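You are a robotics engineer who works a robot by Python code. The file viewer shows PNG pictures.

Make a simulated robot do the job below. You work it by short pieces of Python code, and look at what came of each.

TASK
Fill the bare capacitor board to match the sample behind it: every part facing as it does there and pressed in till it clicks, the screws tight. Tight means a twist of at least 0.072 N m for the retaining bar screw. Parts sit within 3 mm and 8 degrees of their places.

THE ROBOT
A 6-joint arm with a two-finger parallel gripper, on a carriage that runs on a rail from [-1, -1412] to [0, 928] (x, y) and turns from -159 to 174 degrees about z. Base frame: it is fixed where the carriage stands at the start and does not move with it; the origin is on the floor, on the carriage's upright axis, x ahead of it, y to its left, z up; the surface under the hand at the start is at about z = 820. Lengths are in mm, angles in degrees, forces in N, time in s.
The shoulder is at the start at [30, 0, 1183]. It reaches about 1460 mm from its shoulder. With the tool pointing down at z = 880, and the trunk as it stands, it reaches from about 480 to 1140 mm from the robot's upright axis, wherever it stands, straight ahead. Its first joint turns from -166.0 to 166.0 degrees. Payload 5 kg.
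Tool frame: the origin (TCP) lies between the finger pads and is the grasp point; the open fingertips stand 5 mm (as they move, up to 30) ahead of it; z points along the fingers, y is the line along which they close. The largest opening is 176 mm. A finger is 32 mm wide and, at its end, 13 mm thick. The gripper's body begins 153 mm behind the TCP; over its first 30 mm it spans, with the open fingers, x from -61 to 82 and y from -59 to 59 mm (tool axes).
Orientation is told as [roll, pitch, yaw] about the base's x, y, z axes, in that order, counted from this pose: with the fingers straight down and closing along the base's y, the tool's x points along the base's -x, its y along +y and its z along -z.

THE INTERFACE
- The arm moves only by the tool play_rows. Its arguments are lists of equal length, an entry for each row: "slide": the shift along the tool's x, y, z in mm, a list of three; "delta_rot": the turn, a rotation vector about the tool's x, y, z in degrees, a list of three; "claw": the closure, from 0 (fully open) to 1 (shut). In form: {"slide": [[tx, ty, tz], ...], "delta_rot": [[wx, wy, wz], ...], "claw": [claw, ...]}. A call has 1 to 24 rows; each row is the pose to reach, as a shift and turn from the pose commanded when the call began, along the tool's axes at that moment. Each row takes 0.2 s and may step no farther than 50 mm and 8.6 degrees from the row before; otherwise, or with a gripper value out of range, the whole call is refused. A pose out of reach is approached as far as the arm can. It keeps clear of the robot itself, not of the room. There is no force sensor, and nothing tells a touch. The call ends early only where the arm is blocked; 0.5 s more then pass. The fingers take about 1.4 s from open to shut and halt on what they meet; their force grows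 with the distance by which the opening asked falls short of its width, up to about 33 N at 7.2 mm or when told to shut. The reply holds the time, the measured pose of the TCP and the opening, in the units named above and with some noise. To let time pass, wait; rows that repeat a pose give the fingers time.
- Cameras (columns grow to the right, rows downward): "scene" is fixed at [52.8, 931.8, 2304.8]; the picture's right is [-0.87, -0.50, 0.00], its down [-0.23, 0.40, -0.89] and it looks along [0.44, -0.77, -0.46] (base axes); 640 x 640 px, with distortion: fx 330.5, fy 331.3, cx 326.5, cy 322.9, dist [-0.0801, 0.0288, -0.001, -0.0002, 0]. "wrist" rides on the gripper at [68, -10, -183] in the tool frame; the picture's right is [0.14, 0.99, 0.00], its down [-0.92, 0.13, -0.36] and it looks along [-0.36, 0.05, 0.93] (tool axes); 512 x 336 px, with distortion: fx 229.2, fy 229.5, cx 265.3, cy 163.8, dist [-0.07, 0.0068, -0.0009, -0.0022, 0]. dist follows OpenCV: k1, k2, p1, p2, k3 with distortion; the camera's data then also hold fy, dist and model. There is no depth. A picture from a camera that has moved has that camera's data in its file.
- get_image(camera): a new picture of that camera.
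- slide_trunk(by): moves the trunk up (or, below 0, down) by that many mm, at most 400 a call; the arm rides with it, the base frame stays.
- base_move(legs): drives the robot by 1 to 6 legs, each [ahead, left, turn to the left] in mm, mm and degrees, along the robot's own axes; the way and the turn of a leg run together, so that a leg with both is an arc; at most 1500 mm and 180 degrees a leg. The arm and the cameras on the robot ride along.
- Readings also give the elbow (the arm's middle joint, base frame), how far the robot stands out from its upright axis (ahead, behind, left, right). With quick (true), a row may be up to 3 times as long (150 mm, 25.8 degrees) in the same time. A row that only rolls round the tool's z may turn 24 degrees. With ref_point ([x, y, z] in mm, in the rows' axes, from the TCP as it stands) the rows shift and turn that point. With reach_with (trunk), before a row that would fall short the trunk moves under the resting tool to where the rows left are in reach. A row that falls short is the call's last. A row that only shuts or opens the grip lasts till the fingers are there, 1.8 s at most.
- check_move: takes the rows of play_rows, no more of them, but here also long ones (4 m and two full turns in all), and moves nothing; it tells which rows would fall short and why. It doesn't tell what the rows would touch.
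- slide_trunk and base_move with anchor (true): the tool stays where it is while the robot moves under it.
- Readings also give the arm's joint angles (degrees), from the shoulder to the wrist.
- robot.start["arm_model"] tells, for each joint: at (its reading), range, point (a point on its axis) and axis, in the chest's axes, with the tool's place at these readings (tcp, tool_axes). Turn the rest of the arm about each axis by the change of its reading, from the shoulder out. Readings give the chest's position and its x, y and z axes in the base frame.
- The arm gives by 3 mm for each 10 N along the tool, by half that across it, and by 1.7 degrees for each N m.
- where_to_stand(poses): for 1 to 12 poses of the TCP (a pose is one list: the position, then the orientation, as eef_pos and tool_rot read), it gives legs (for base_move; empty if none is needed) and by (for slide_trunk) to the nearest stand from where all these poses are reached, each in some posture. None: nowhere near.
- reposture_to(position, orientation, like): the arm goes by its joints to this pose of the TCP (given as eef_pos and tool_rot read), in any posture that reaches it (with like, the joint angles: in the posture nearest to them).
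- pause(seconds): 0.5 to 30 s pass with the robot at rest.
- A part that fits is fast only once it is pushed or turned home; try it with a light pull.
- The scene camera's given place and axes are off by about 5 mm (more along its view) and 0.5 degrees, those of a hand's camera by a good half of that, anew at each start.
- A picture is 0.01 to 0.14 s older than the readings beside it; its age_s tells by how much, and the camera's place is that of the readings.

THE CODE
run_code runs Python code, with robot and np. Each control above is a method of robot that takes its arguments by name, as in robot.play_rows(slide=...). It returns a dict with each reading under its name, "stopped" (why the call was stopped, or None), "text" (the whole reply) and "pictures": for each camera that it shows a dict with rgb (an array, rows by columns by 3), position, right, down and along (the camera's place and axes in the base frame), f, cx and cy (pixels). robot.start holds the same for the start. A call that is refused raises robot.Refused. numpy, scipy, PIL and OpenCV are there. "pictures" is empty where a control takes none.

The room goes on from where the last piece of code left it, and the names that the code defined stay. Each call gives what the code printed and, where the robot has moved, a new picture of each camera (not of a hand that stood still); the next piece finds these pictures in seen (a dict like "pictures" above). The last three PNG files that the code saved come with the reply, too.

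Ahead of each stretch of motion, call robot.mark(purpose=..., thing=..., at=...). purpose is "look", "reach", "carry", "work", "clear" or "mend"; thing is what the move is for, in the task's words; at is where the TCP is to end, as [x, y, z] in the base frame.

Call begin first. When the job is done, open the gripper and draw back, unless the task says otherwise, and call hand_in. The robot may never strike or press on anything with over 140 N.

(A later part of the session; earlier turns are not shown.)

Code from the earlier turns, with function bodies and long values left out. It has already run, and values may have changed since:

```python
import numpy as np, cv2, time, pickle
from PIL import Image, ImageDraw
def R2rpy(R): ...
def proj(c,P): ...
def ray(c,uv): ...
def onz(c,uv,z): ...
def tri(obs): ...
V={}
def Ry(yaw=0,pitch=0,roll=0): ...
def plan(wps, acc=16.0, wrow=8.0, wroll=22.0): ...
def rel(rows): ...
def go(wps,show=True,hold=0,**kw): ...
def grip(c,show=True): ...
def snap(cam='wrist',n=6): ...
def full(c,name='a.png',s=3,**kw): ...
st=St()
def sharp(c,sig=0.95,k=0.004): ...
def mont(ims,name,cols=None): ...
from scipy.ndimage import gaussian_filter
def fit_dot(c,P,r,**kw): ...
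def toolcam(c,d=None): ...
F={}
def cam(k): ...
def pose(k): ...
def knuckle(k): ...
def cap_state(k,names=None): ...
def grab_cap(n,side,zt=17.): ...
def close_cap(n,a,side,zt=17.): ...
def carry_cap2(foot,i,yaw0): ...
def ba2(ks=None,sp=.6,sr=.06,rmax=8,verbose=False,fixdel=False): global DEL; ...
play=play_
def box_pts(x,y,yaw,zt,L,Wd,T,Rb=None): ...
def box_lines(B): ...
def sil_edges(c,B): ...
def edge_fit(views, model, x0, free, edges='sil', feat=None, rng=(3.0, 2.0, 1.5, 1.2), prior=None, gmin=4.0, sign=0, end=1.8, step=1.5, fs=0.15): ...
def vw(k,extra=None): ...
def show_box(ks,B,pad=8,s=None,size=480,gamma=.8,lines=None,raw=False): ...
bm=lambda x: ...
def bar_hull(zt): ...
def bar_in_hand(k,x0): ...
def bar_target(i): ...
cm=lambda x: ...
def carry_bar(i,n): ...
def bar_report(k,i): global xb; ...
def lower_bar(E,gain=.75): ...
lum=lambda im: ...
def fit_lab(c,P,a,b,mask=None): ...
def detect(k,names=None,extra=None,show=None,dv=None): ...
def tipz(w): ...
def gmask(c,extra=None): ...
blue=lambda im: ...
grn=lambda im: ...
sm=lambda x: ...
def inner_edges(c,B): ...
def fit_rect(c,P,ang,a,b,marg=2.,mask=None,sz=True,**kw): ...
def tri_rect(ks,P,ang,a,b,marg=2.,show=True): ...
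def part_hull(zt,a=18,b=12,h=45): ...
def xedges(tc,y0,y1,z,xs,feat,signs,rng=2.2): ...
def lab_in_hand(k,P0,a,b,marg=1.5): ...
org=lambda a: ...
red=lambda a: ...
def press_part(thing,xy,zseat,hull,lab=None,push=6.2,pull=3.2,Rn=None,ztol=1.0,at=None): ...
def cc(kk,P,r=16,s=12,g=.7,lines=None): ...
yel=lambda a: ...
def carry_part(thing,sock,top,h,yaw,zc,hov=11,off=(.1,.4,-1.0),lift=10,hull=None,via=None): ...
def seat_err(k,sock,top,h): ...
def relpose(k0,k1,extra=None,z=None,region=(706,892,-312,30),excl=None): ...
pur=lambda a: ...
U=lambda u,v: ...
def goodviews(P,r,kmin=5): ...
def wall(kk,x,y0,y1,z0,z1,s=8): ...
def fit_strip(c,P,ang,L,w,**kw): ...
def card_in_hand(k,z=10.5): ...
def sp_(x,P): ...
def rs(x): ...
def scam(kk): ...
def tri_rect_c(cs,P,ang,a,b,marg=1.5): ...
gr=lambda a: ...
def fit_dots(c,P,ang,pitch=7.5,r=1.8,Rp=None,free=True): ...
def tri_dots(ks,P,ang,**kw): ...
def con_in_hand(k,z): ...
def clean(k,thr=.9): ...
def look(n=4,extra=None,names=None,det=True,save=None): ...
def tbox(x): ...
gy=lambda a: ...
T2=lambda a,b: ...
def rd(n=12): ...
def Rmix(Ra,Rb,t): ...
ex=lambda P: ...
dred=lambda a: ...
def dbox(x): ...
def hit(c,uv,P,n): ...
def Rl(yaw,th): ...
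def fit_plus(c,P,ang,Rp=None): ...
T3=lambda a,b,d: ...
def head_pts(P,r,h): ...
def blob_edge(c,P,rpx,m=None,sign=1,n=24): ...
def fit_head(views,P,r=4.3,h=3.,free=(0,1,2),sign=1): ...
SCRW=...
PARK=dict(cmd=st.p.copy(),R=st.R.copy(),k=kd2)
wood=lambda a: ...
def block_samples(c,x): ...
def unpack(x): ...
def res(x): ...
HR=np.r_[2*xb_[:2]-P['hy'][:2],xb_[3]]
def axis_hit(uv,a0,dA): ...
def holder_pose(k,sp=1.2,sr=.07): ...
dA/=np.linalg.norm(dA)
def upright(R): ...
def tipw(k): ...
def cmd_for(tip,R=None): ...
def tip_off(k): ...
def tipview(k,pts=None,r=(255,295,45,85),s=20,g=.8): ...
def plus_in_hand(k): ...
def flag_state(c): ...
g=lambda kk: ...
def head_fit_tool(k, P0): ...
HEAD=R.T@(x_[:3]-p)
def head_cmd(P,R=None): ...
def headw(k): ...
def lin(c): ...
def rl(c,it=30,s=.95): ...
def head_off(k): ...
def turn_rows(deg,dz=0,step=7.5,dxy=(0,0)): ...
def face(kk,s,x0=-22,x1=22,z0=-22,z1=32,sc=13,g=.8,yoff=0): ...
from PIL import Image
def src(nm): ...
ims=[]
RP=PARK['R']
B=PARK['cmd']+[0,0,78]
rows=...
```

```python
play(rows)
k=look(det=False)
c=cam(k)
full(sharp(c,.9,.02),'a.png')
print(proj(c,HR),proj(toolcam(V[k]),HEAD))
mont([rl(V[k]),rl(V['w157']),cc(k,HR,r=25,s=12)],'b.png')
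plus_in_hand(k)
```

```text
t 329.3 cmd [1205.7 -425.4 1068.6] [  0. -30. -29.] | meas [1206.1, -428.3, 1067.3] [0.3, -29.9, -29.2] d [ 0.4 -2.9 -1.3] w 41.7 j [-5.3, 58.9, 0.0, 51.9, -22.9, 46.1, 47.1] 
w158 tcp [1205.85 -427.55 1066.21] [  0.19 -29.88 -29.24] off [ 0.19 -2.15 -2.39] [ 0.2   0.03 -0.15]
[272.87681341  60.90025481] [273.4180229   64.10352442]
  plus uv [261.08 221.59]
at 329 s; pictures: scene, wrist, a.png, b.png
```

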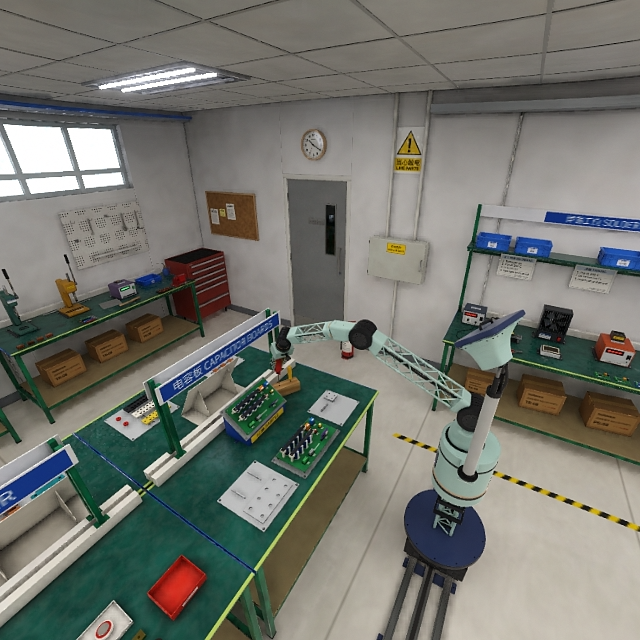

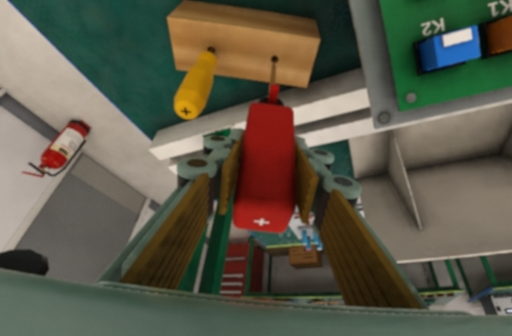

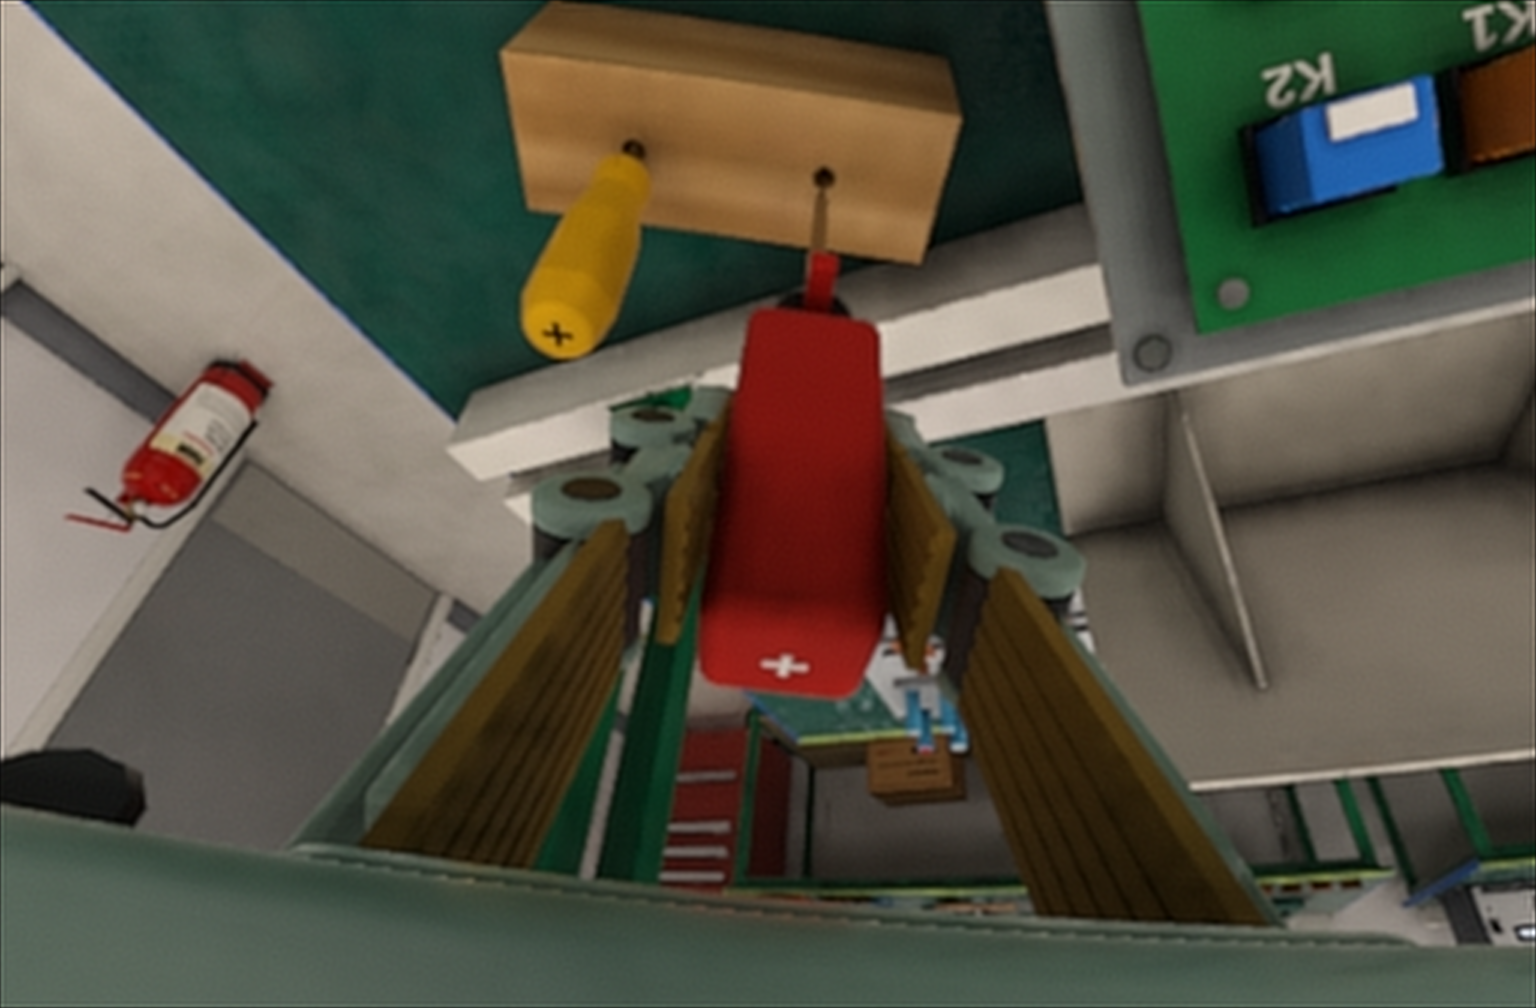

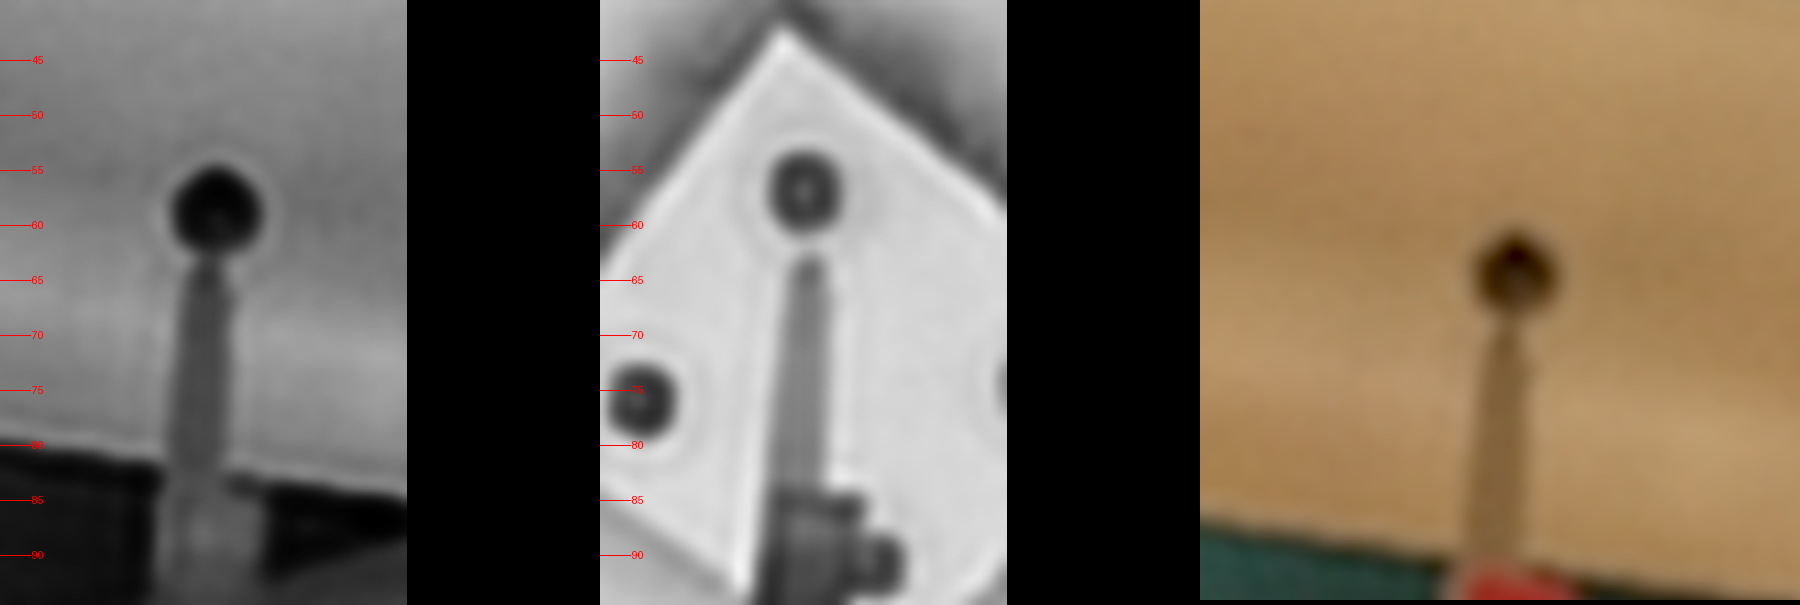

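```python
c=cam(k); o=fit_dot(c,onz(c,[274.2,58.9],893),4.6); print(o['P'],o['uv'],o['rms'])
TIP=tri([(toolcam(V[k]),np.array([273.75,63.3]))]*1+[])[0] if False else None
tc=toolcam(V[k]); d=ray(tc,np.array([273.75,63.3])); 
# tip on that ray, 164 from the TCP along the driver axis
t=(163.6-tc['position']@dA)/(d@dA); TIP=tc['position']+t*d; print('TIP',TIP,HEAD)
p,R=pose(k); tw=p+R@TIP; print('tip world',tw,'axis',R@dA,'hole',o['P'],'err',tw-o['P'])
```

```text
[1204.79005052 -426.94477981  893.        ] [274.20907635  58.73636256] 2.0632550487330716
TIP [ 81.23092004  -0.47413366 142.02859917] [ 80.3088497   -0.69012497 144.50450282]
tip world [1206.12759145 -427.71354988  902.59387933] axis [ 0.01346608 -0.00998768 -0.99985945] hole [1204.79005052 -426.94477981  893.        ] err [ 1.33754093 -0.76877007  9.59387933]
at 329 s; pictures: none, as the robot has not moved
```

```python
p0=st.p.copy()
rows=plan([dict(p=p0+[-1.2,.7,-6],R=RP,v=8,r=3),dict(p=p0+[-1.1,.6,-20],R=RP,v=10,r=3),dict(p=np.r_[p0[:2]+[-.4,.1],1000],R=RP,v=25,r=3),dict(p=np.r_[p0[:2]+[-.3,0],992.],R=RP,v=6)])
print(len(rows)); play(rows)
k=look(det=False); plus_in_hand(k)
mont([full(sharp(cam(kk),.9,.02),name=None,s=1.7) for kk in ['w142',k]],'a.png')
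```

```text
7
t 331.0 cmd [1205.4 -425.4  992. ] [  0. -30. -29.] | meas [1206.1, -428.1, 992.8] [-0.1, -30.1, -29.1] d [ 0.7 -2.7  0.8] w 41.7 j [-5.5, 61.9, 0.0, 54.4, -25.6, 41.2, 50.7] 
w159 tcp [1206.55 -426.15  991.97] [ -0.06 -29.99 -29.2 ] off [ 1.19 -0.76 -0.03] [-0.04  0.03 -0.23]
  plus uv [261.08 221.58]
at 331 s; pictures: scene, wrist, a.png
```

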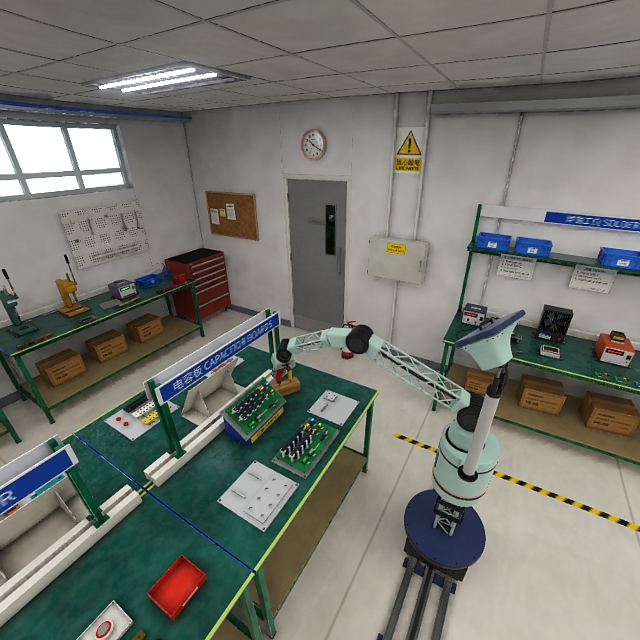

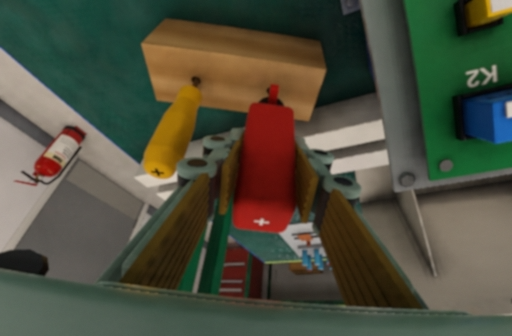

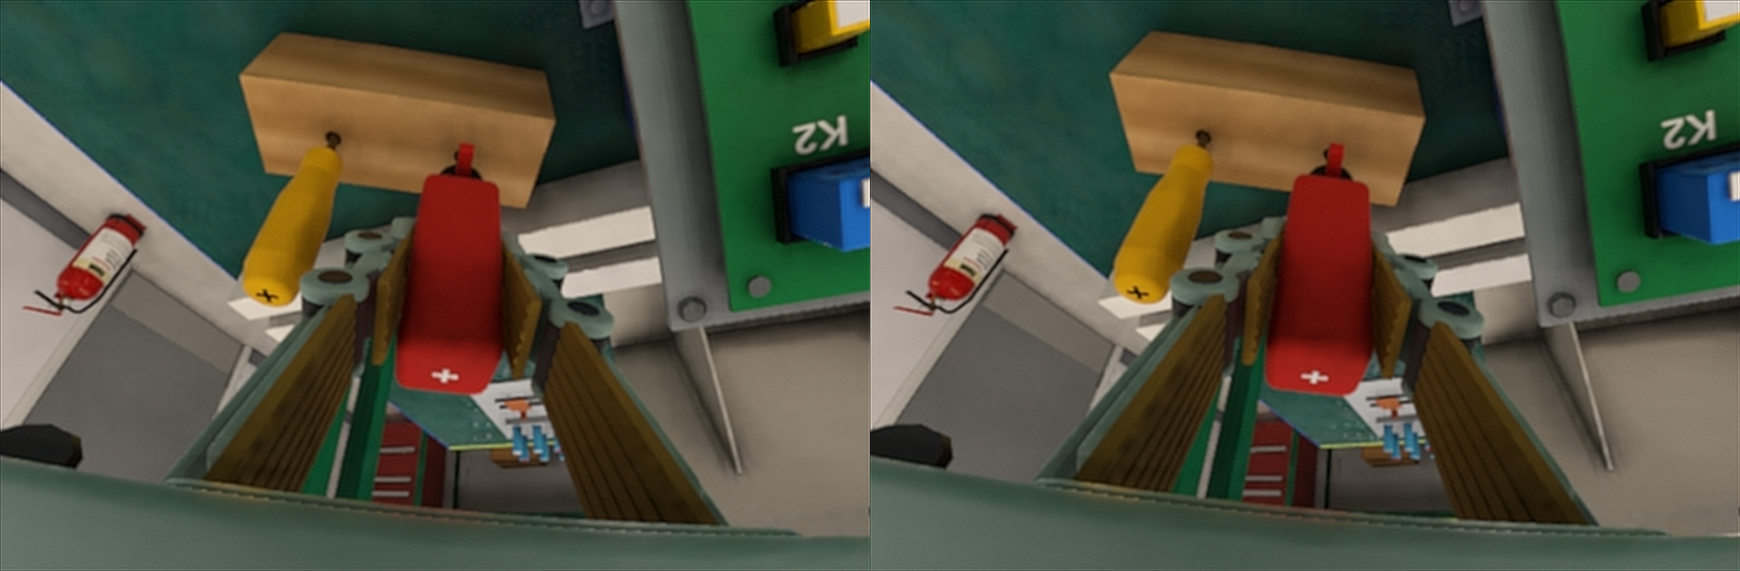

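```python
PARK2=dict(cmd=st.p.copy(),k=k)
robot.mark(purpose='clear',thing='screwdriver',at=(st.p-110*RP[:,2]).round(1).tolist())
grip(.69)
back=st.p-112*RP[:,2]
S=np.r_[SCRW['s01']]+[.5,0]
RS=Ry(60)
rows=plan([dict(p=back,R=RP,r=25,v=35),dict(p=np.r_[S+[22,11],935],R=Ry(52),r=40,claw=.905,at=.25),dict(p=np.r_[S,884],R=RS,v=25)])
print(len(rows)); print(robot.check_move(**rel(rows))['text'])
i=next(i for i,(p,R,c) in enumerate(rows) if (p-st.p)@-RP[:,2]>95)
for p,R,c in rows: print(np.round(p,1),np.round(R2rpy(R),1),c)
print(i)
```

```text
t 331.7 cmd [1205.4 -425.4  992. ] [  0. -30. -29.] | meas [1206.3, -426.1, 994.5] [-0.2, -30.1, -29.0] d [ 0.9 -0.7  2.5] w 54.4 j [-5.6, 61.9, 0.0, 54.3, -25.9, 41.3, 50.8] 
19
every row is in reach
[1202.2 -423.6  998.4] [  0. -30. -29.] 0.69
[1192.5 -418.3 1017.4] [  0. -30. -29.] 0.69
[1178.1 -410.3 1045.9] [  0. -30. -29.] 0.69
[1162.7 -402.5 1074.6] [  0. -30. -29.] 0.69
[1141.9 -405.7 1080.1] [ -1.2 -28.6 -24.2] 0.69
[1117.9 -417.3 1067. ] [ -3.  -26.2 -16.3] 0.69
[1093.8 -429.3 1053.2] [ -4.3 -23.5  -8.7] 0.69
[1069.7 -441.3 1039.4] [ -5.2 -20.7  -1.3] 0.905
[1045.5 -453.3 1025.6] [ -5.7 -17.8   6. ] 0.905
[1021.4 -465.3 1011.8] [ -5.8 -14.9  13.1] 0.905
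[ 997.3 -477.2  998. ] [ -5.5 -12.   20.1] 0.905
[ 973.1 -489.2  984.2] [-4.9 -9.1 27.1] 0.905
[ 949.  -501.2  970.4] [-3.9 -6.4 34. ] 0.905
[ 924.9 -513.2  956.6] [-2.6 -3.7 41. ] 0.905
[ 902.9 -524.1  942. ] [-1.1 -1.4 47.7] 0.905
[ 889.4 -530.8  928.4] [ 0.   0.  52.4] 0.905
[ 876.6 -537.2  909.3] [ 0.  0. 56.] 0.905
[ 868.  -541.5  890.6] [ 0.  0. 59.] 0.905
[ 865.2 -542.9  884. ] [ 0.  0. 60.] 0.905
3
at 332 s; pictures: scene, wrist
```

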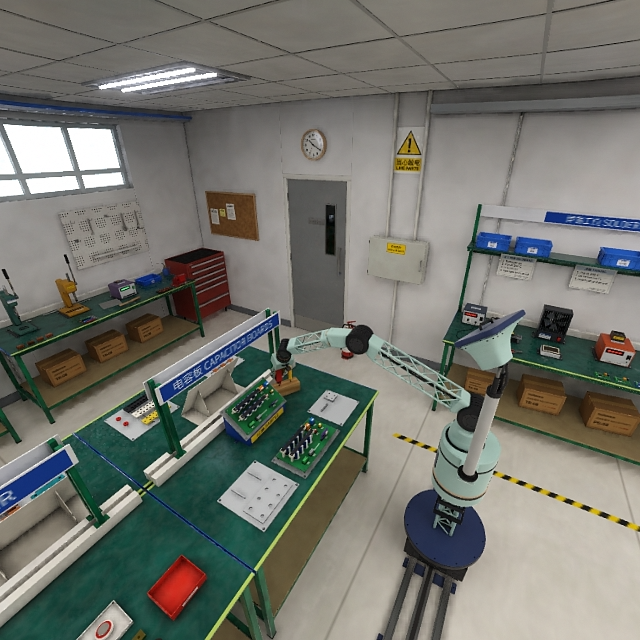

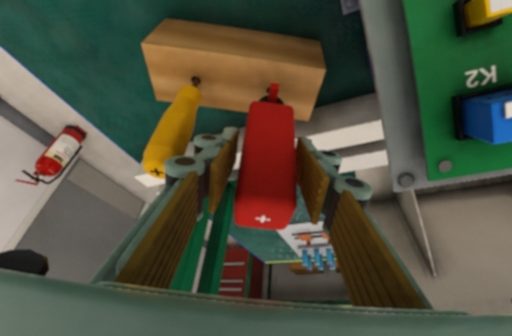

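```python
robot.mark(purpose='reach',thing='retaining bar screw',at=[865.2,-542.9,866.5])
play(rows)
for n in ['s00','s01','s10','s11']: print(n,F[n])
k=look()
c=cam(k); full(sharp(c,.9,.02),'a.png')
cc(k,np.r_[S,844],r=45,s=11).save('b.png')
```

```text
t 336.0 cmd [ 865.2 -542.9  884. ] [ 0.  0. 60.] | meas [867.0, -544.1, 882.6] [0.2, 0.1, 59.9] d [ 1.8 -1.2 -1.4] w 16.2 j [6.9, 50.0, 0.0, 93.3, 0.2, 36.9, -67.1] 
s00 {'P': array([ 864.78345262, -578.41739105,  843.48141171]), 't': 'dot', 'r': 3.5, 'g': 'scr', 'sd': array([0.66728688, 0.69604739, 1.56114509]), 'gone': True}
s01 {'P': array([ 864.34005439, -543.33328854,  843.48163764]), 't': 'dot', 'r': 3.5, 'g': 'scr', 'sd': array([0.65812298, 0.58798084, 1.56110108]), 'gone': True}
s10 {'P': array([ 904.70370567, -578.34195428,  843.47922565]), 't': 'dot', 'r': 3.5, 'g': 'scr', 'sd': array([0.82203178, 0.7056705 , 1.56166307]), 'gone': True}
s11 {'P': array([ 904.59699186, -543.01541652,  843.48127172]), 't': 'dot', 'r': 3.5, 'g': 'scr', 'sd': array([0.81790977, 0.60458634, 1.5616893 ]), 'gone': True}
w160 n 5 dv [-0.37 -0.1   0.81 -0.01  0.03  0.06] sd [0.25 0.26 0.32] rms 0.32 [('t10', [-0.6, 0.5])]
w160 tcp [ 865.57 -544.94  881.91] [ 2.600e-01 -2.000e-02  5.989e+01] off [ 0.41 -2.04 -2.09] [ 0.15  0.22 -0.11]
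at 336 s; pictures: scene, wrist, a.png, b.png
```

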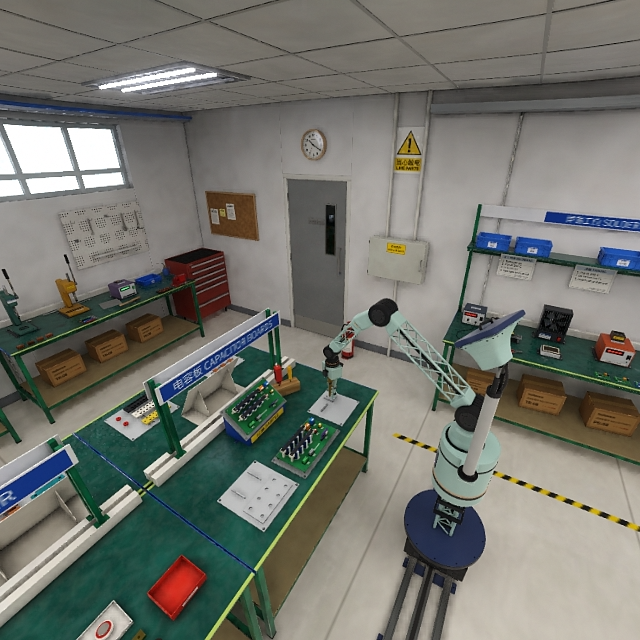

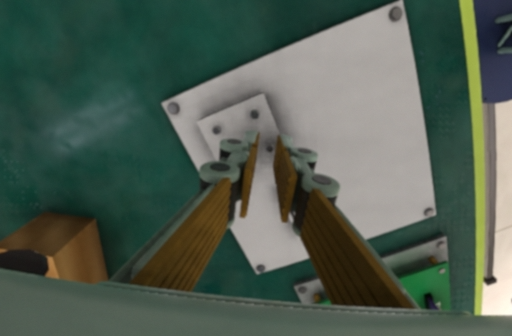

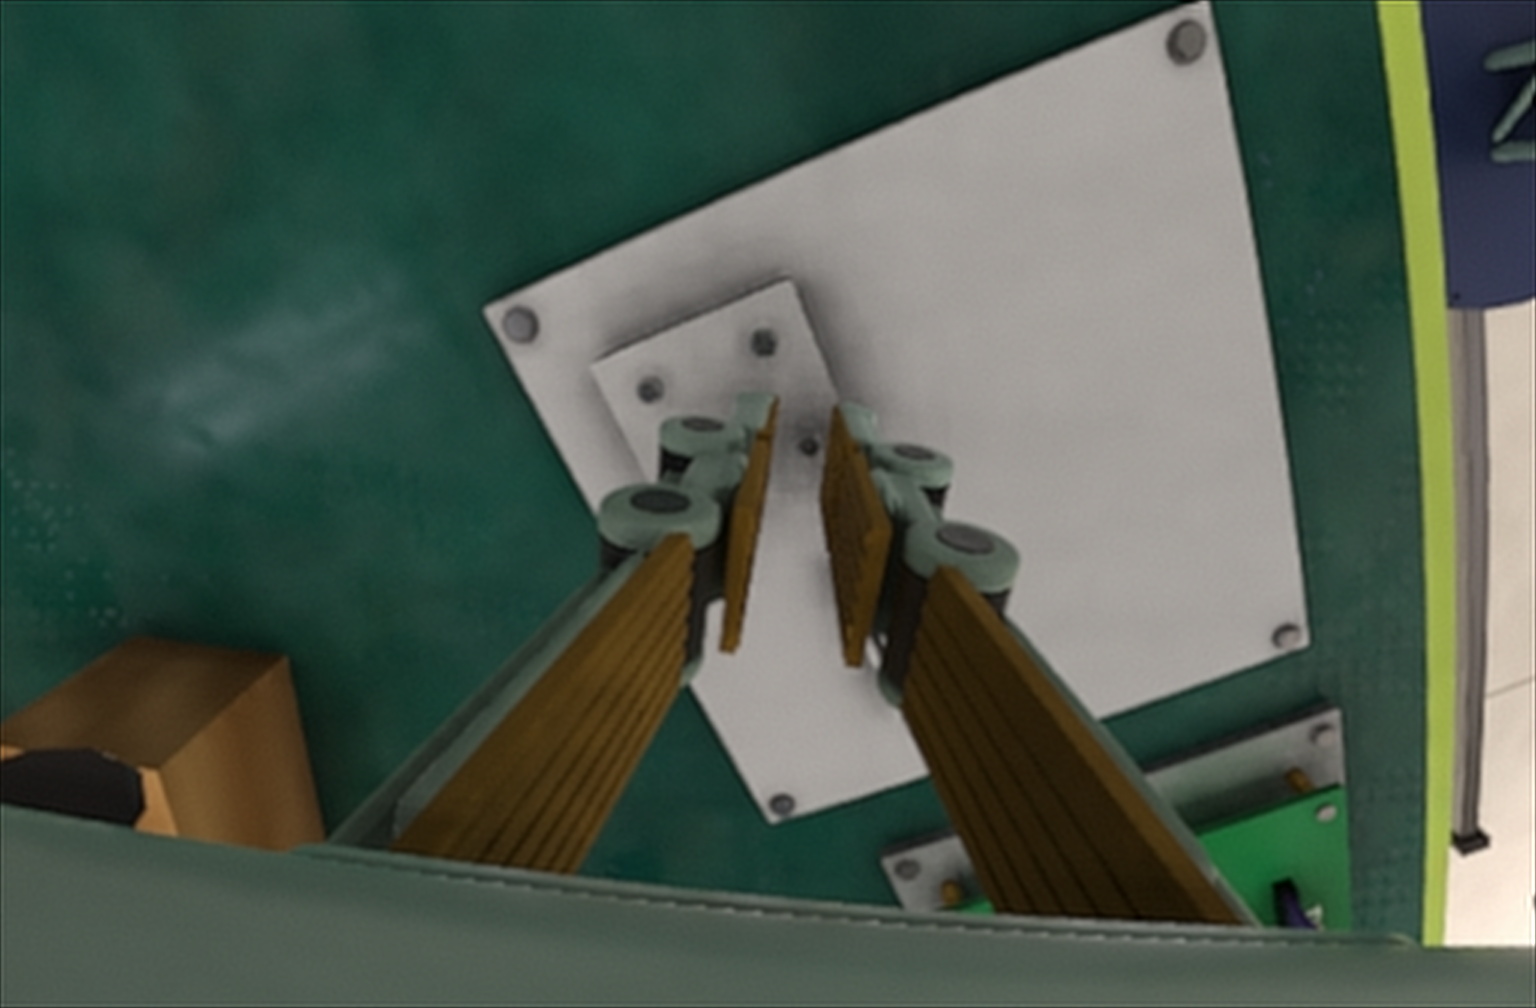

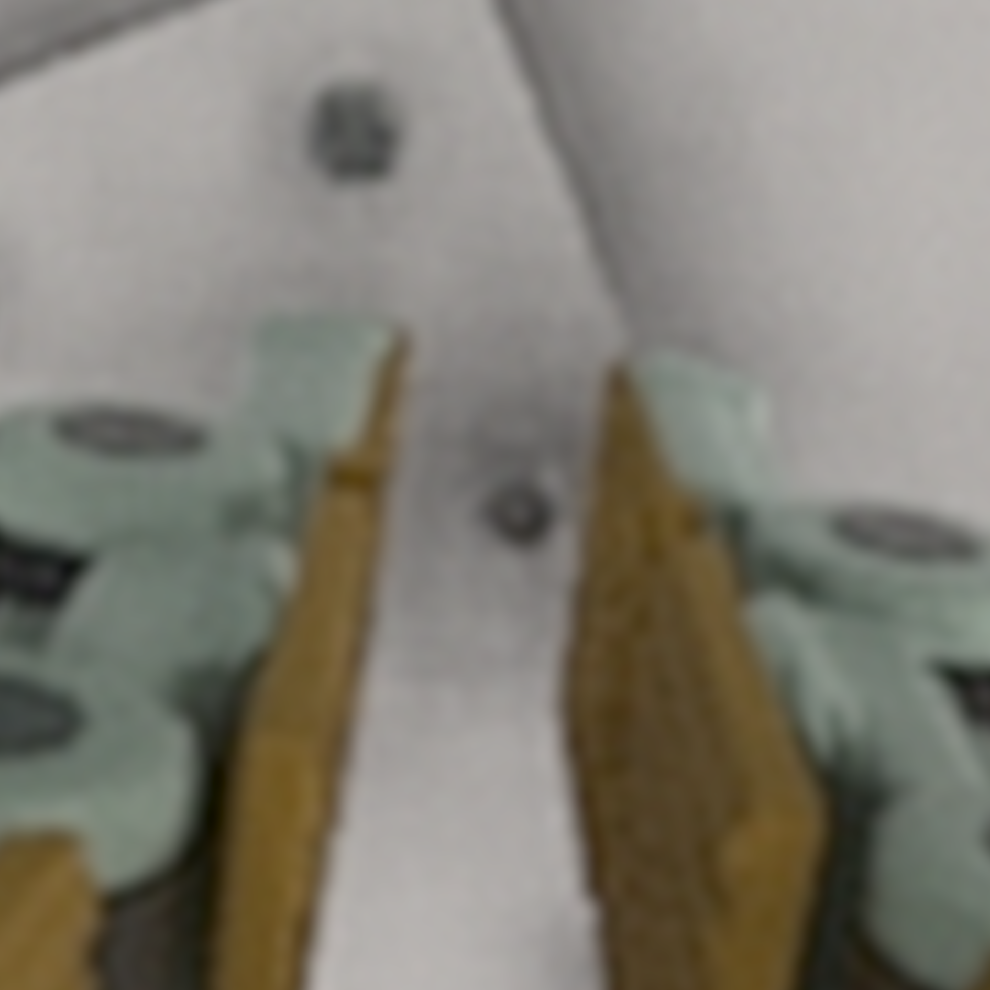

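```python
def rlc(c,uv,r=12,it=40,s=.95,z=20,lo=None,hi=None,col=False):
    from scipy.ndimage import zoom
    u,v=np.round(uv).astype(int); S_=4; n=2*r+1; L=lin(c); outs=[]
    for ch in ([0,1,2] if col else [None]):
        sub=(L.mean(2) if ch is None else L[...,ch])[v-r:v+r+1,u-r:u+r+1]; est=zoom(sub,S_,order=1,grid_mode=True,mode='nearest')
        for _ in range(it):
            pred=gaussian_filter(est,s*S_,mode='nearest').reshape(n,S_,n,S_).mean((1,3)); ratio=np.kron(sub/np.maximum(pred,1e-4),np.ones((S_,S_))); est*=gaussian_filter(ratio,s*S_,mode='nearest')
        outs.append(est**(1/2.2))
    e=np.stack(outs if col else outs*3,-1); lo_=e.min() if lo is None else lo; hi_=e.max() if hi is None else hi
    I=Image.fromarray(np.clip(255*(e-lo_)/(hi_-lo_),0,255).astype(np.uint8)).resize((n*z,n*z),Image.BICUBIC); I.org=(u-r-.5,v-r-.5,z); return I
def draw(I,c,L,colr=(255,0,0,160)):
    D=ImageDraw.Draw(I,'RGBA'); u0,v0,z=I.org
    for l in L: D.line([((a-u0)*z,(b-v0)*z) for a,b in proj(c,np.array(l))],fill=colr)
    return I
def circ(P,r,R=np.eye(3)): A=np.linspace(0,2*np.pi,40); return np.array(P)+np.c_[r*np.cos(A),r*np.sin(A),0*A]@R.T
V[k]['rgb']=snap(n=24)['rgb']
c=cam(k); ims=[]; im2=[]
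for n in ['s01','s00','s10']:
    P=np.r_[SCRW[n],843.5]; ims.append(rlc(c,proj(c,P))); I=rlc(c,proj(c,P)); im2.append(draw(I,c,[circ(np.r_[SCRW[n],841.7],4.15),circ(np.r_[SCRW[n],846.7],4.15)]))
mont(ims+im2,'a.png',3)
```

```text
at 336 s; pictures: a.png
```

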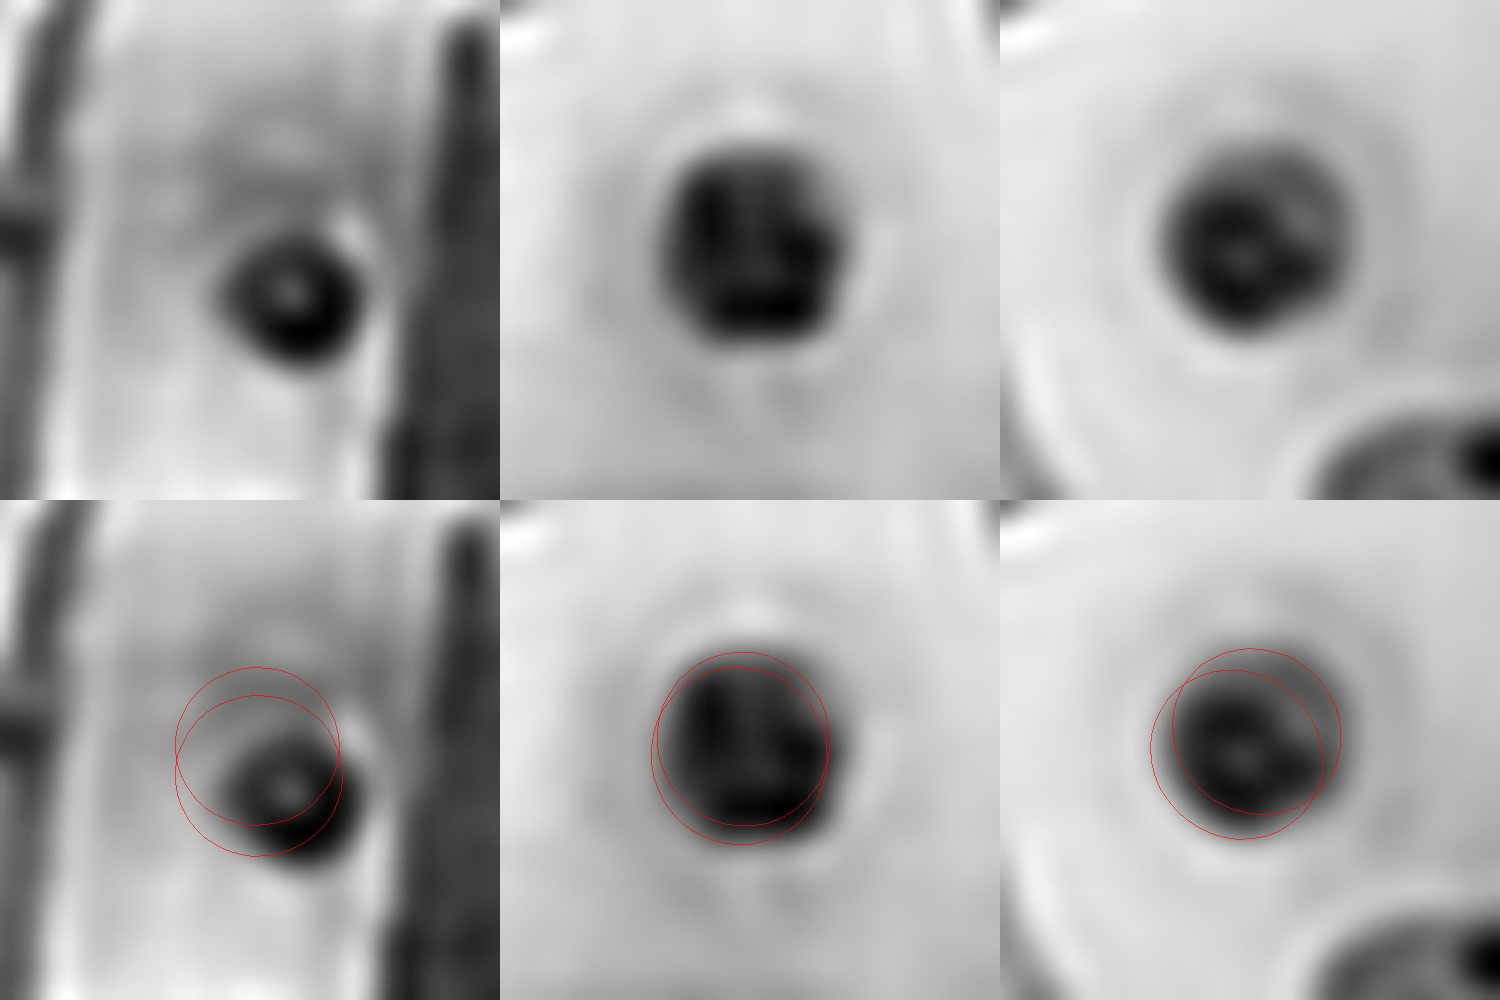

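```python
I=ims[0]; u0,v0,z=I.org; uv=np.array([u0+292/z,v0+293/z]); print(uv)
p,R=pose(k)
for zz in (844.5,845.5,846.5):
    P=onz(c,uv,zz); print(np.round(P,2),np.round(R.T@(P-p),2))
print(tipz(16.2),tipz(8), p)
```

```text
[269.1  148.15]
[ 863.68 -540.81  844.5 ] [-2.6   3.53 37.43]
[ 863.58 -541.11  845.5 ] [-2.29  3.47 36.43]
[ 863.48 -541.41  846.5 ] [-1.99  3.41 35.43]
25.713823784003438 24.933423737521906 [ 865.56795651 -544.93613671  881.91361681]
at 336 s; pictures: none, as the robot has not moved
```

```python
P=onz(c,uv,845.5); d=(P-p)[:2]*.85
go([dict(p=np.r_[st.p[:2]+d,879.5],R=st.R,v=7,r=2),dict(p=np.r_[st.p[:2]+d,871.3],R=st.R,v=6)])
k=look(n=12); c=cam(k)
def tipview(k,r=22,z=16,col=True,**kw):
    c=cam(k); return rlc(c,proj(toolcam(V[k]),[0,0,25.]),r=r,z=z,col=col,it=20,**kw)
I=tipview(k); tc=toolcam(V[k]); w=V[k]['w']
I2=draw(tipview(k),tc,[[[16,s*w/2,tipz(w)],[-16,s*w/2,tipz(w)]] for s in(-1,1)]+[circ([0,0,24],4.15)])
mont([I,I2],'a.png')
```

```text
t 337.0 cmd [ 863.5 -539.7  871.3] [ 0.  0. 60.] | meas [864.4, -540.1, 871.2] [0.2, 0.1, 59.9] d [ 0.9 -0.4 -0.1] w 16.2 j [6.6, 50.6, 0.0, 93.7, 0.1, 35.9, -66.6] 
w161 n 4 dv [-1.13  0.09  0.42  0.    0.02  0.11] sd [0.28 0.3  0.34] rms 0.34 [('t11', [0.6, -0.3])]
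w161 tcp [ 863.8  -541.4   871.17] [ 0.26  0.1  59.79] off [ 0.33 -1.75 -0.13] [ 0.04  0.27 -0.21]
at 337 s; pictures: scene, wrist, a.png
```

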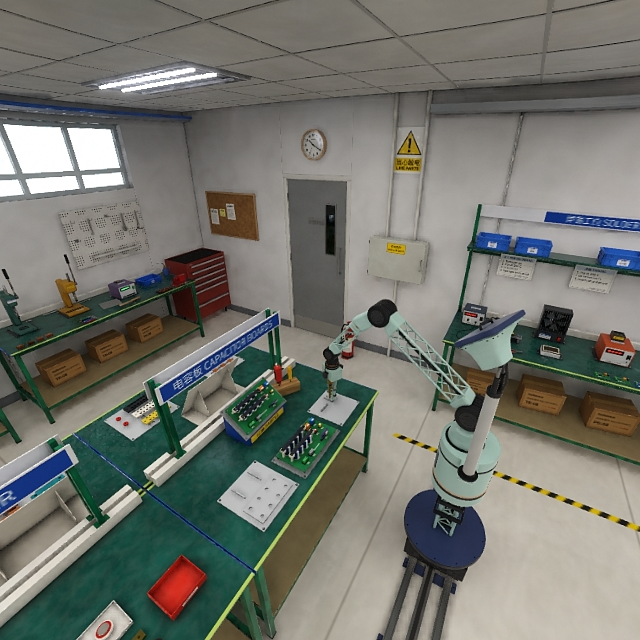

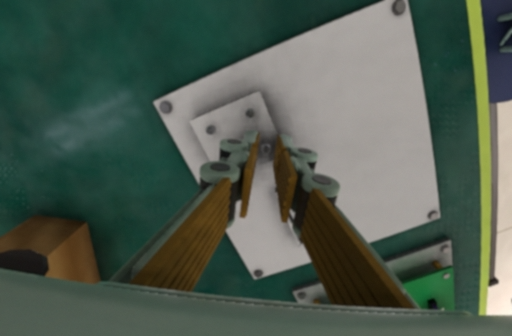

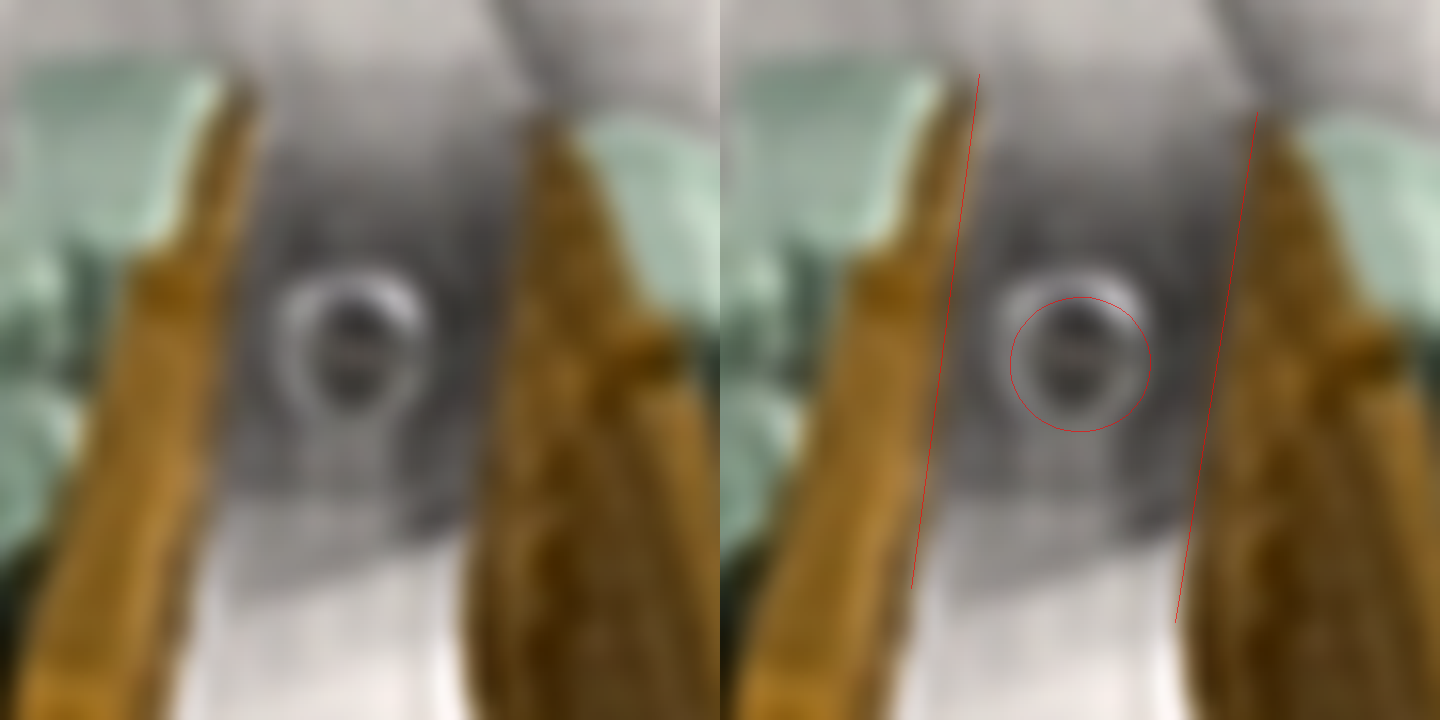

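```python
k0=k
rows=plan([dict(p=np.r_[st.p[:2]+[.2,-.2],865.0],R=st.R,v=4)])
play(rows)
k=look(n=8)
relpose(k0,k,z=828,region=(690,925,-600,-360),excl=lambda P:(np.abs(P[...,0]-884.66)<55)&(np.abs(P[...,1]+560.4)<52))
tipview(k).save('a.png')
```

```text
t 337.8 cmd [ 863.7 -539.9  865. ] [ 0.  0. 60.] | meas [865.0, -540.7, 869.0] [-0.2, -0.1, 59.8] d [ 1.3 -0.8  4. ] w 16.2 j [6.6, 50.7, 0.0, 94.1, -0.1, 35.0, -66.3] 
w162 n 4 dv [-0.06 -0.48 -0.09 -0.03 -0.    0.05] sd [0.29 0.3  0.35] rms 0.35 [('t10', [-0.7, 0.1])]
w162 tcp [ 864.05 -540.55  868.79] [-0.21 -0.06 59.8 ] off [ 0.38 -0.69  3.79] [-0.05 -0.21 -0.2 ]
w161 -> w162 n 3849 motion [ 0.78  1.59 -2.37 -0.47 -0.25  0.16]
at 338 s; pictures: scene, wrist, a.png
```

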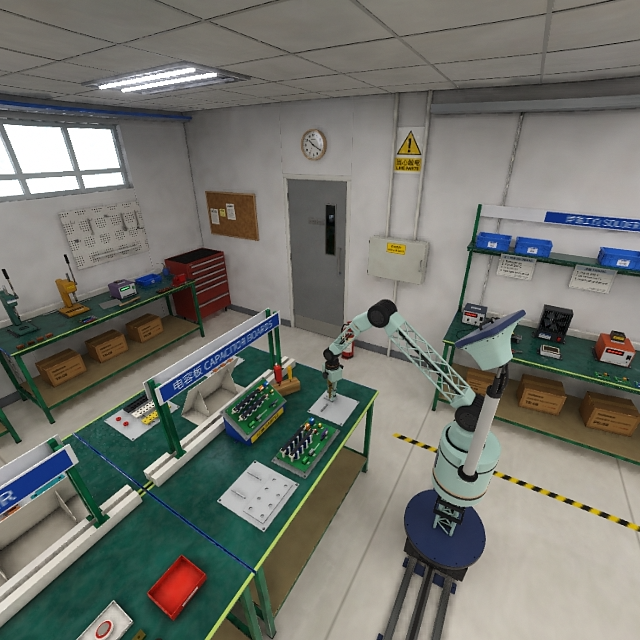

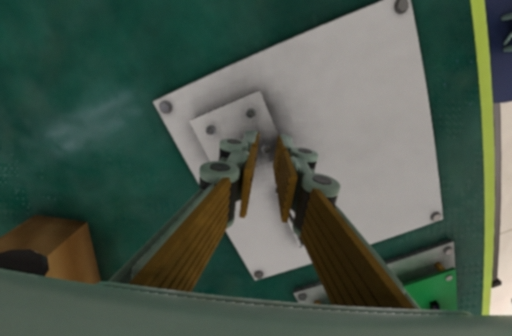

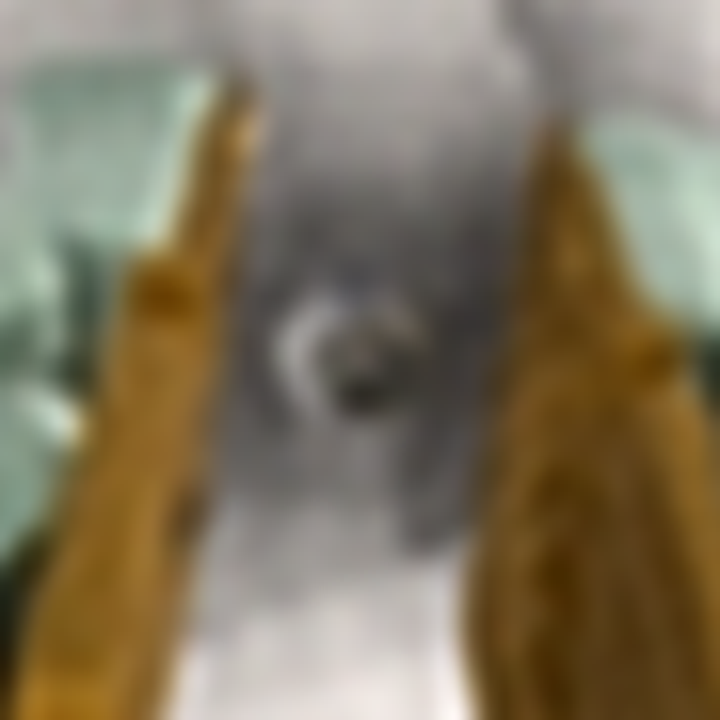

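```python
k0=k; q=np.r_[st.p[:2],866.6]
play([(q,st.R.copy(),st.claw),(q,st.R.copy(),1.0)])
k=look(n=12)
relpose(k0,k,z=828,region=(690,925,-600,-360),excl=lambda P:(np.abs(P[...,0]-884.66)<55)&(np.abs(P[...,1]+560.4)<52))
tipview(k).save('a.png')
```

```text
t 338.6 cmd [ 863.7 -539.9  866.6] [ 0.  0. 60.] | meas [864.1, -538.7, 868.8] [-0.2, 0.0, 59.7] d [0.4 1.2 2.2] w 9.0 j [6.5, 50.7, 0.0, 94.1, -0.3, 35.1, -66.0] 
w163 n 4 dv [ 0.02 -0.34  0.57 -0.    0.01  0.04] sd [0.29 0.3  0.35] rms 0.34 [('t10', [-0.9, 0.1])]
w163 tcp [ 863.55 -539.37  867.23] [-0.16  0.1  59.79] off [-0.12  0.48  0.63] [-0.17 -0.08 -0.21]
w162 -> w163 n 3945 motion [ 1.36  0.67  0.8  -0.53  0.33  0.26]
at 339 s; pictures: scene, wrist, a.png
```

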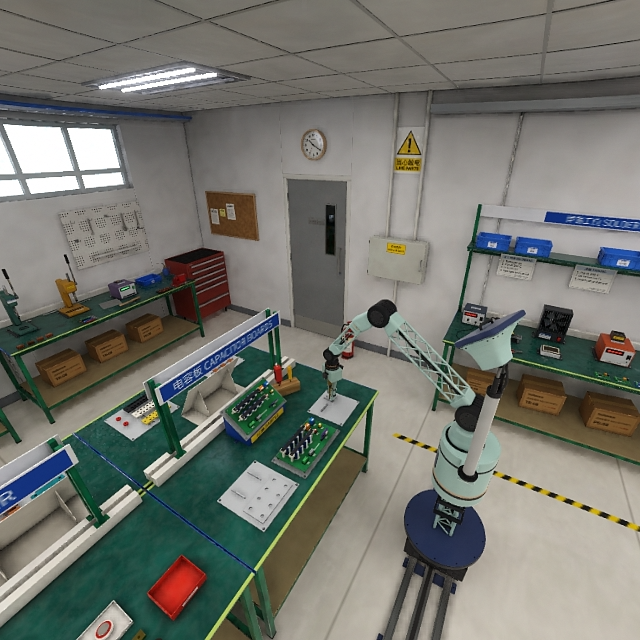

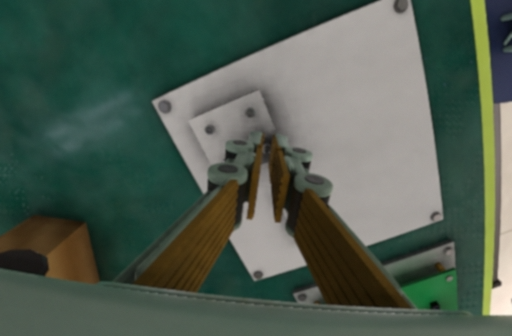

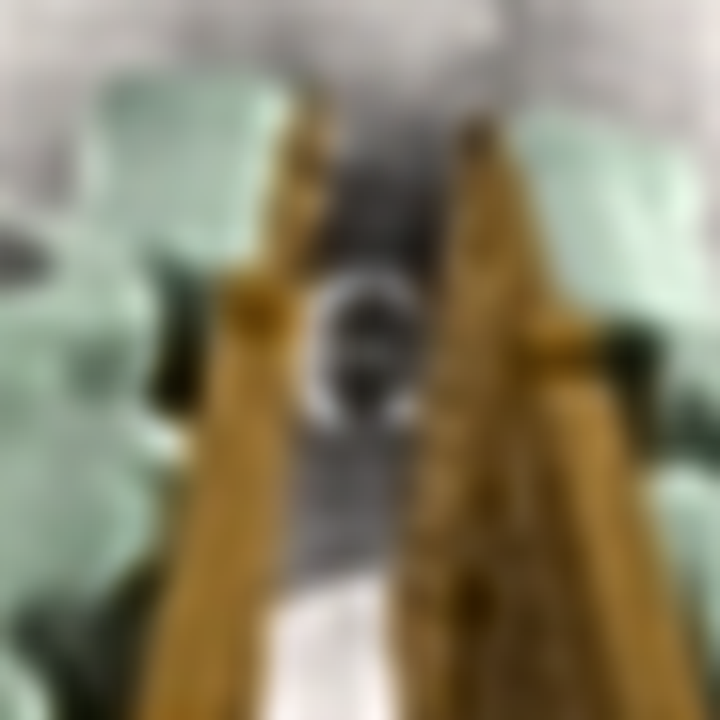

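```python
KG=k
robot.mark(purpose='carry',thing='retaining bar screw',at=[798.5,-186.5,940])
go([dict(p=np.r_[st.p[:2]+[-.1,.3],882],R=st.R,v=7,r=2),dict(p=np.r_[st.p[:2]+[-.1,.3],905],R=st.R,v=15)])
k=look(n=16)
mont([tipview(KG),tipview(k)],'a.png')
```

```text
t 340.0 cmd [ 863.6 -539.6  905. ] [ 0.  0. 60.] | meas [863.8, -540.4, 905.8] [-0.1, -0.1, 59.8] d [ 0.2 -0.8  0.8] w 9.0 j [6.5, 48.2, 0.0, 94.0, 0.1, 37.7, -66.4] 
w164 n 5 dv [-0.59  0.13  0.02 -0.02  0.01  0.06] sd [0.25 0.26 0.33] rms 0.25 [('t11', [0.7, -0.1])]
w164 tcp [ 862.75 -540.43  905.59] [-9.000e-02 -5.000e-02  5.976e+01] off [-0.82 -0.88  0.59] [ 0.   -0.1  -0.24]
at 340 s; pictures: scene, wrist, a.png
```

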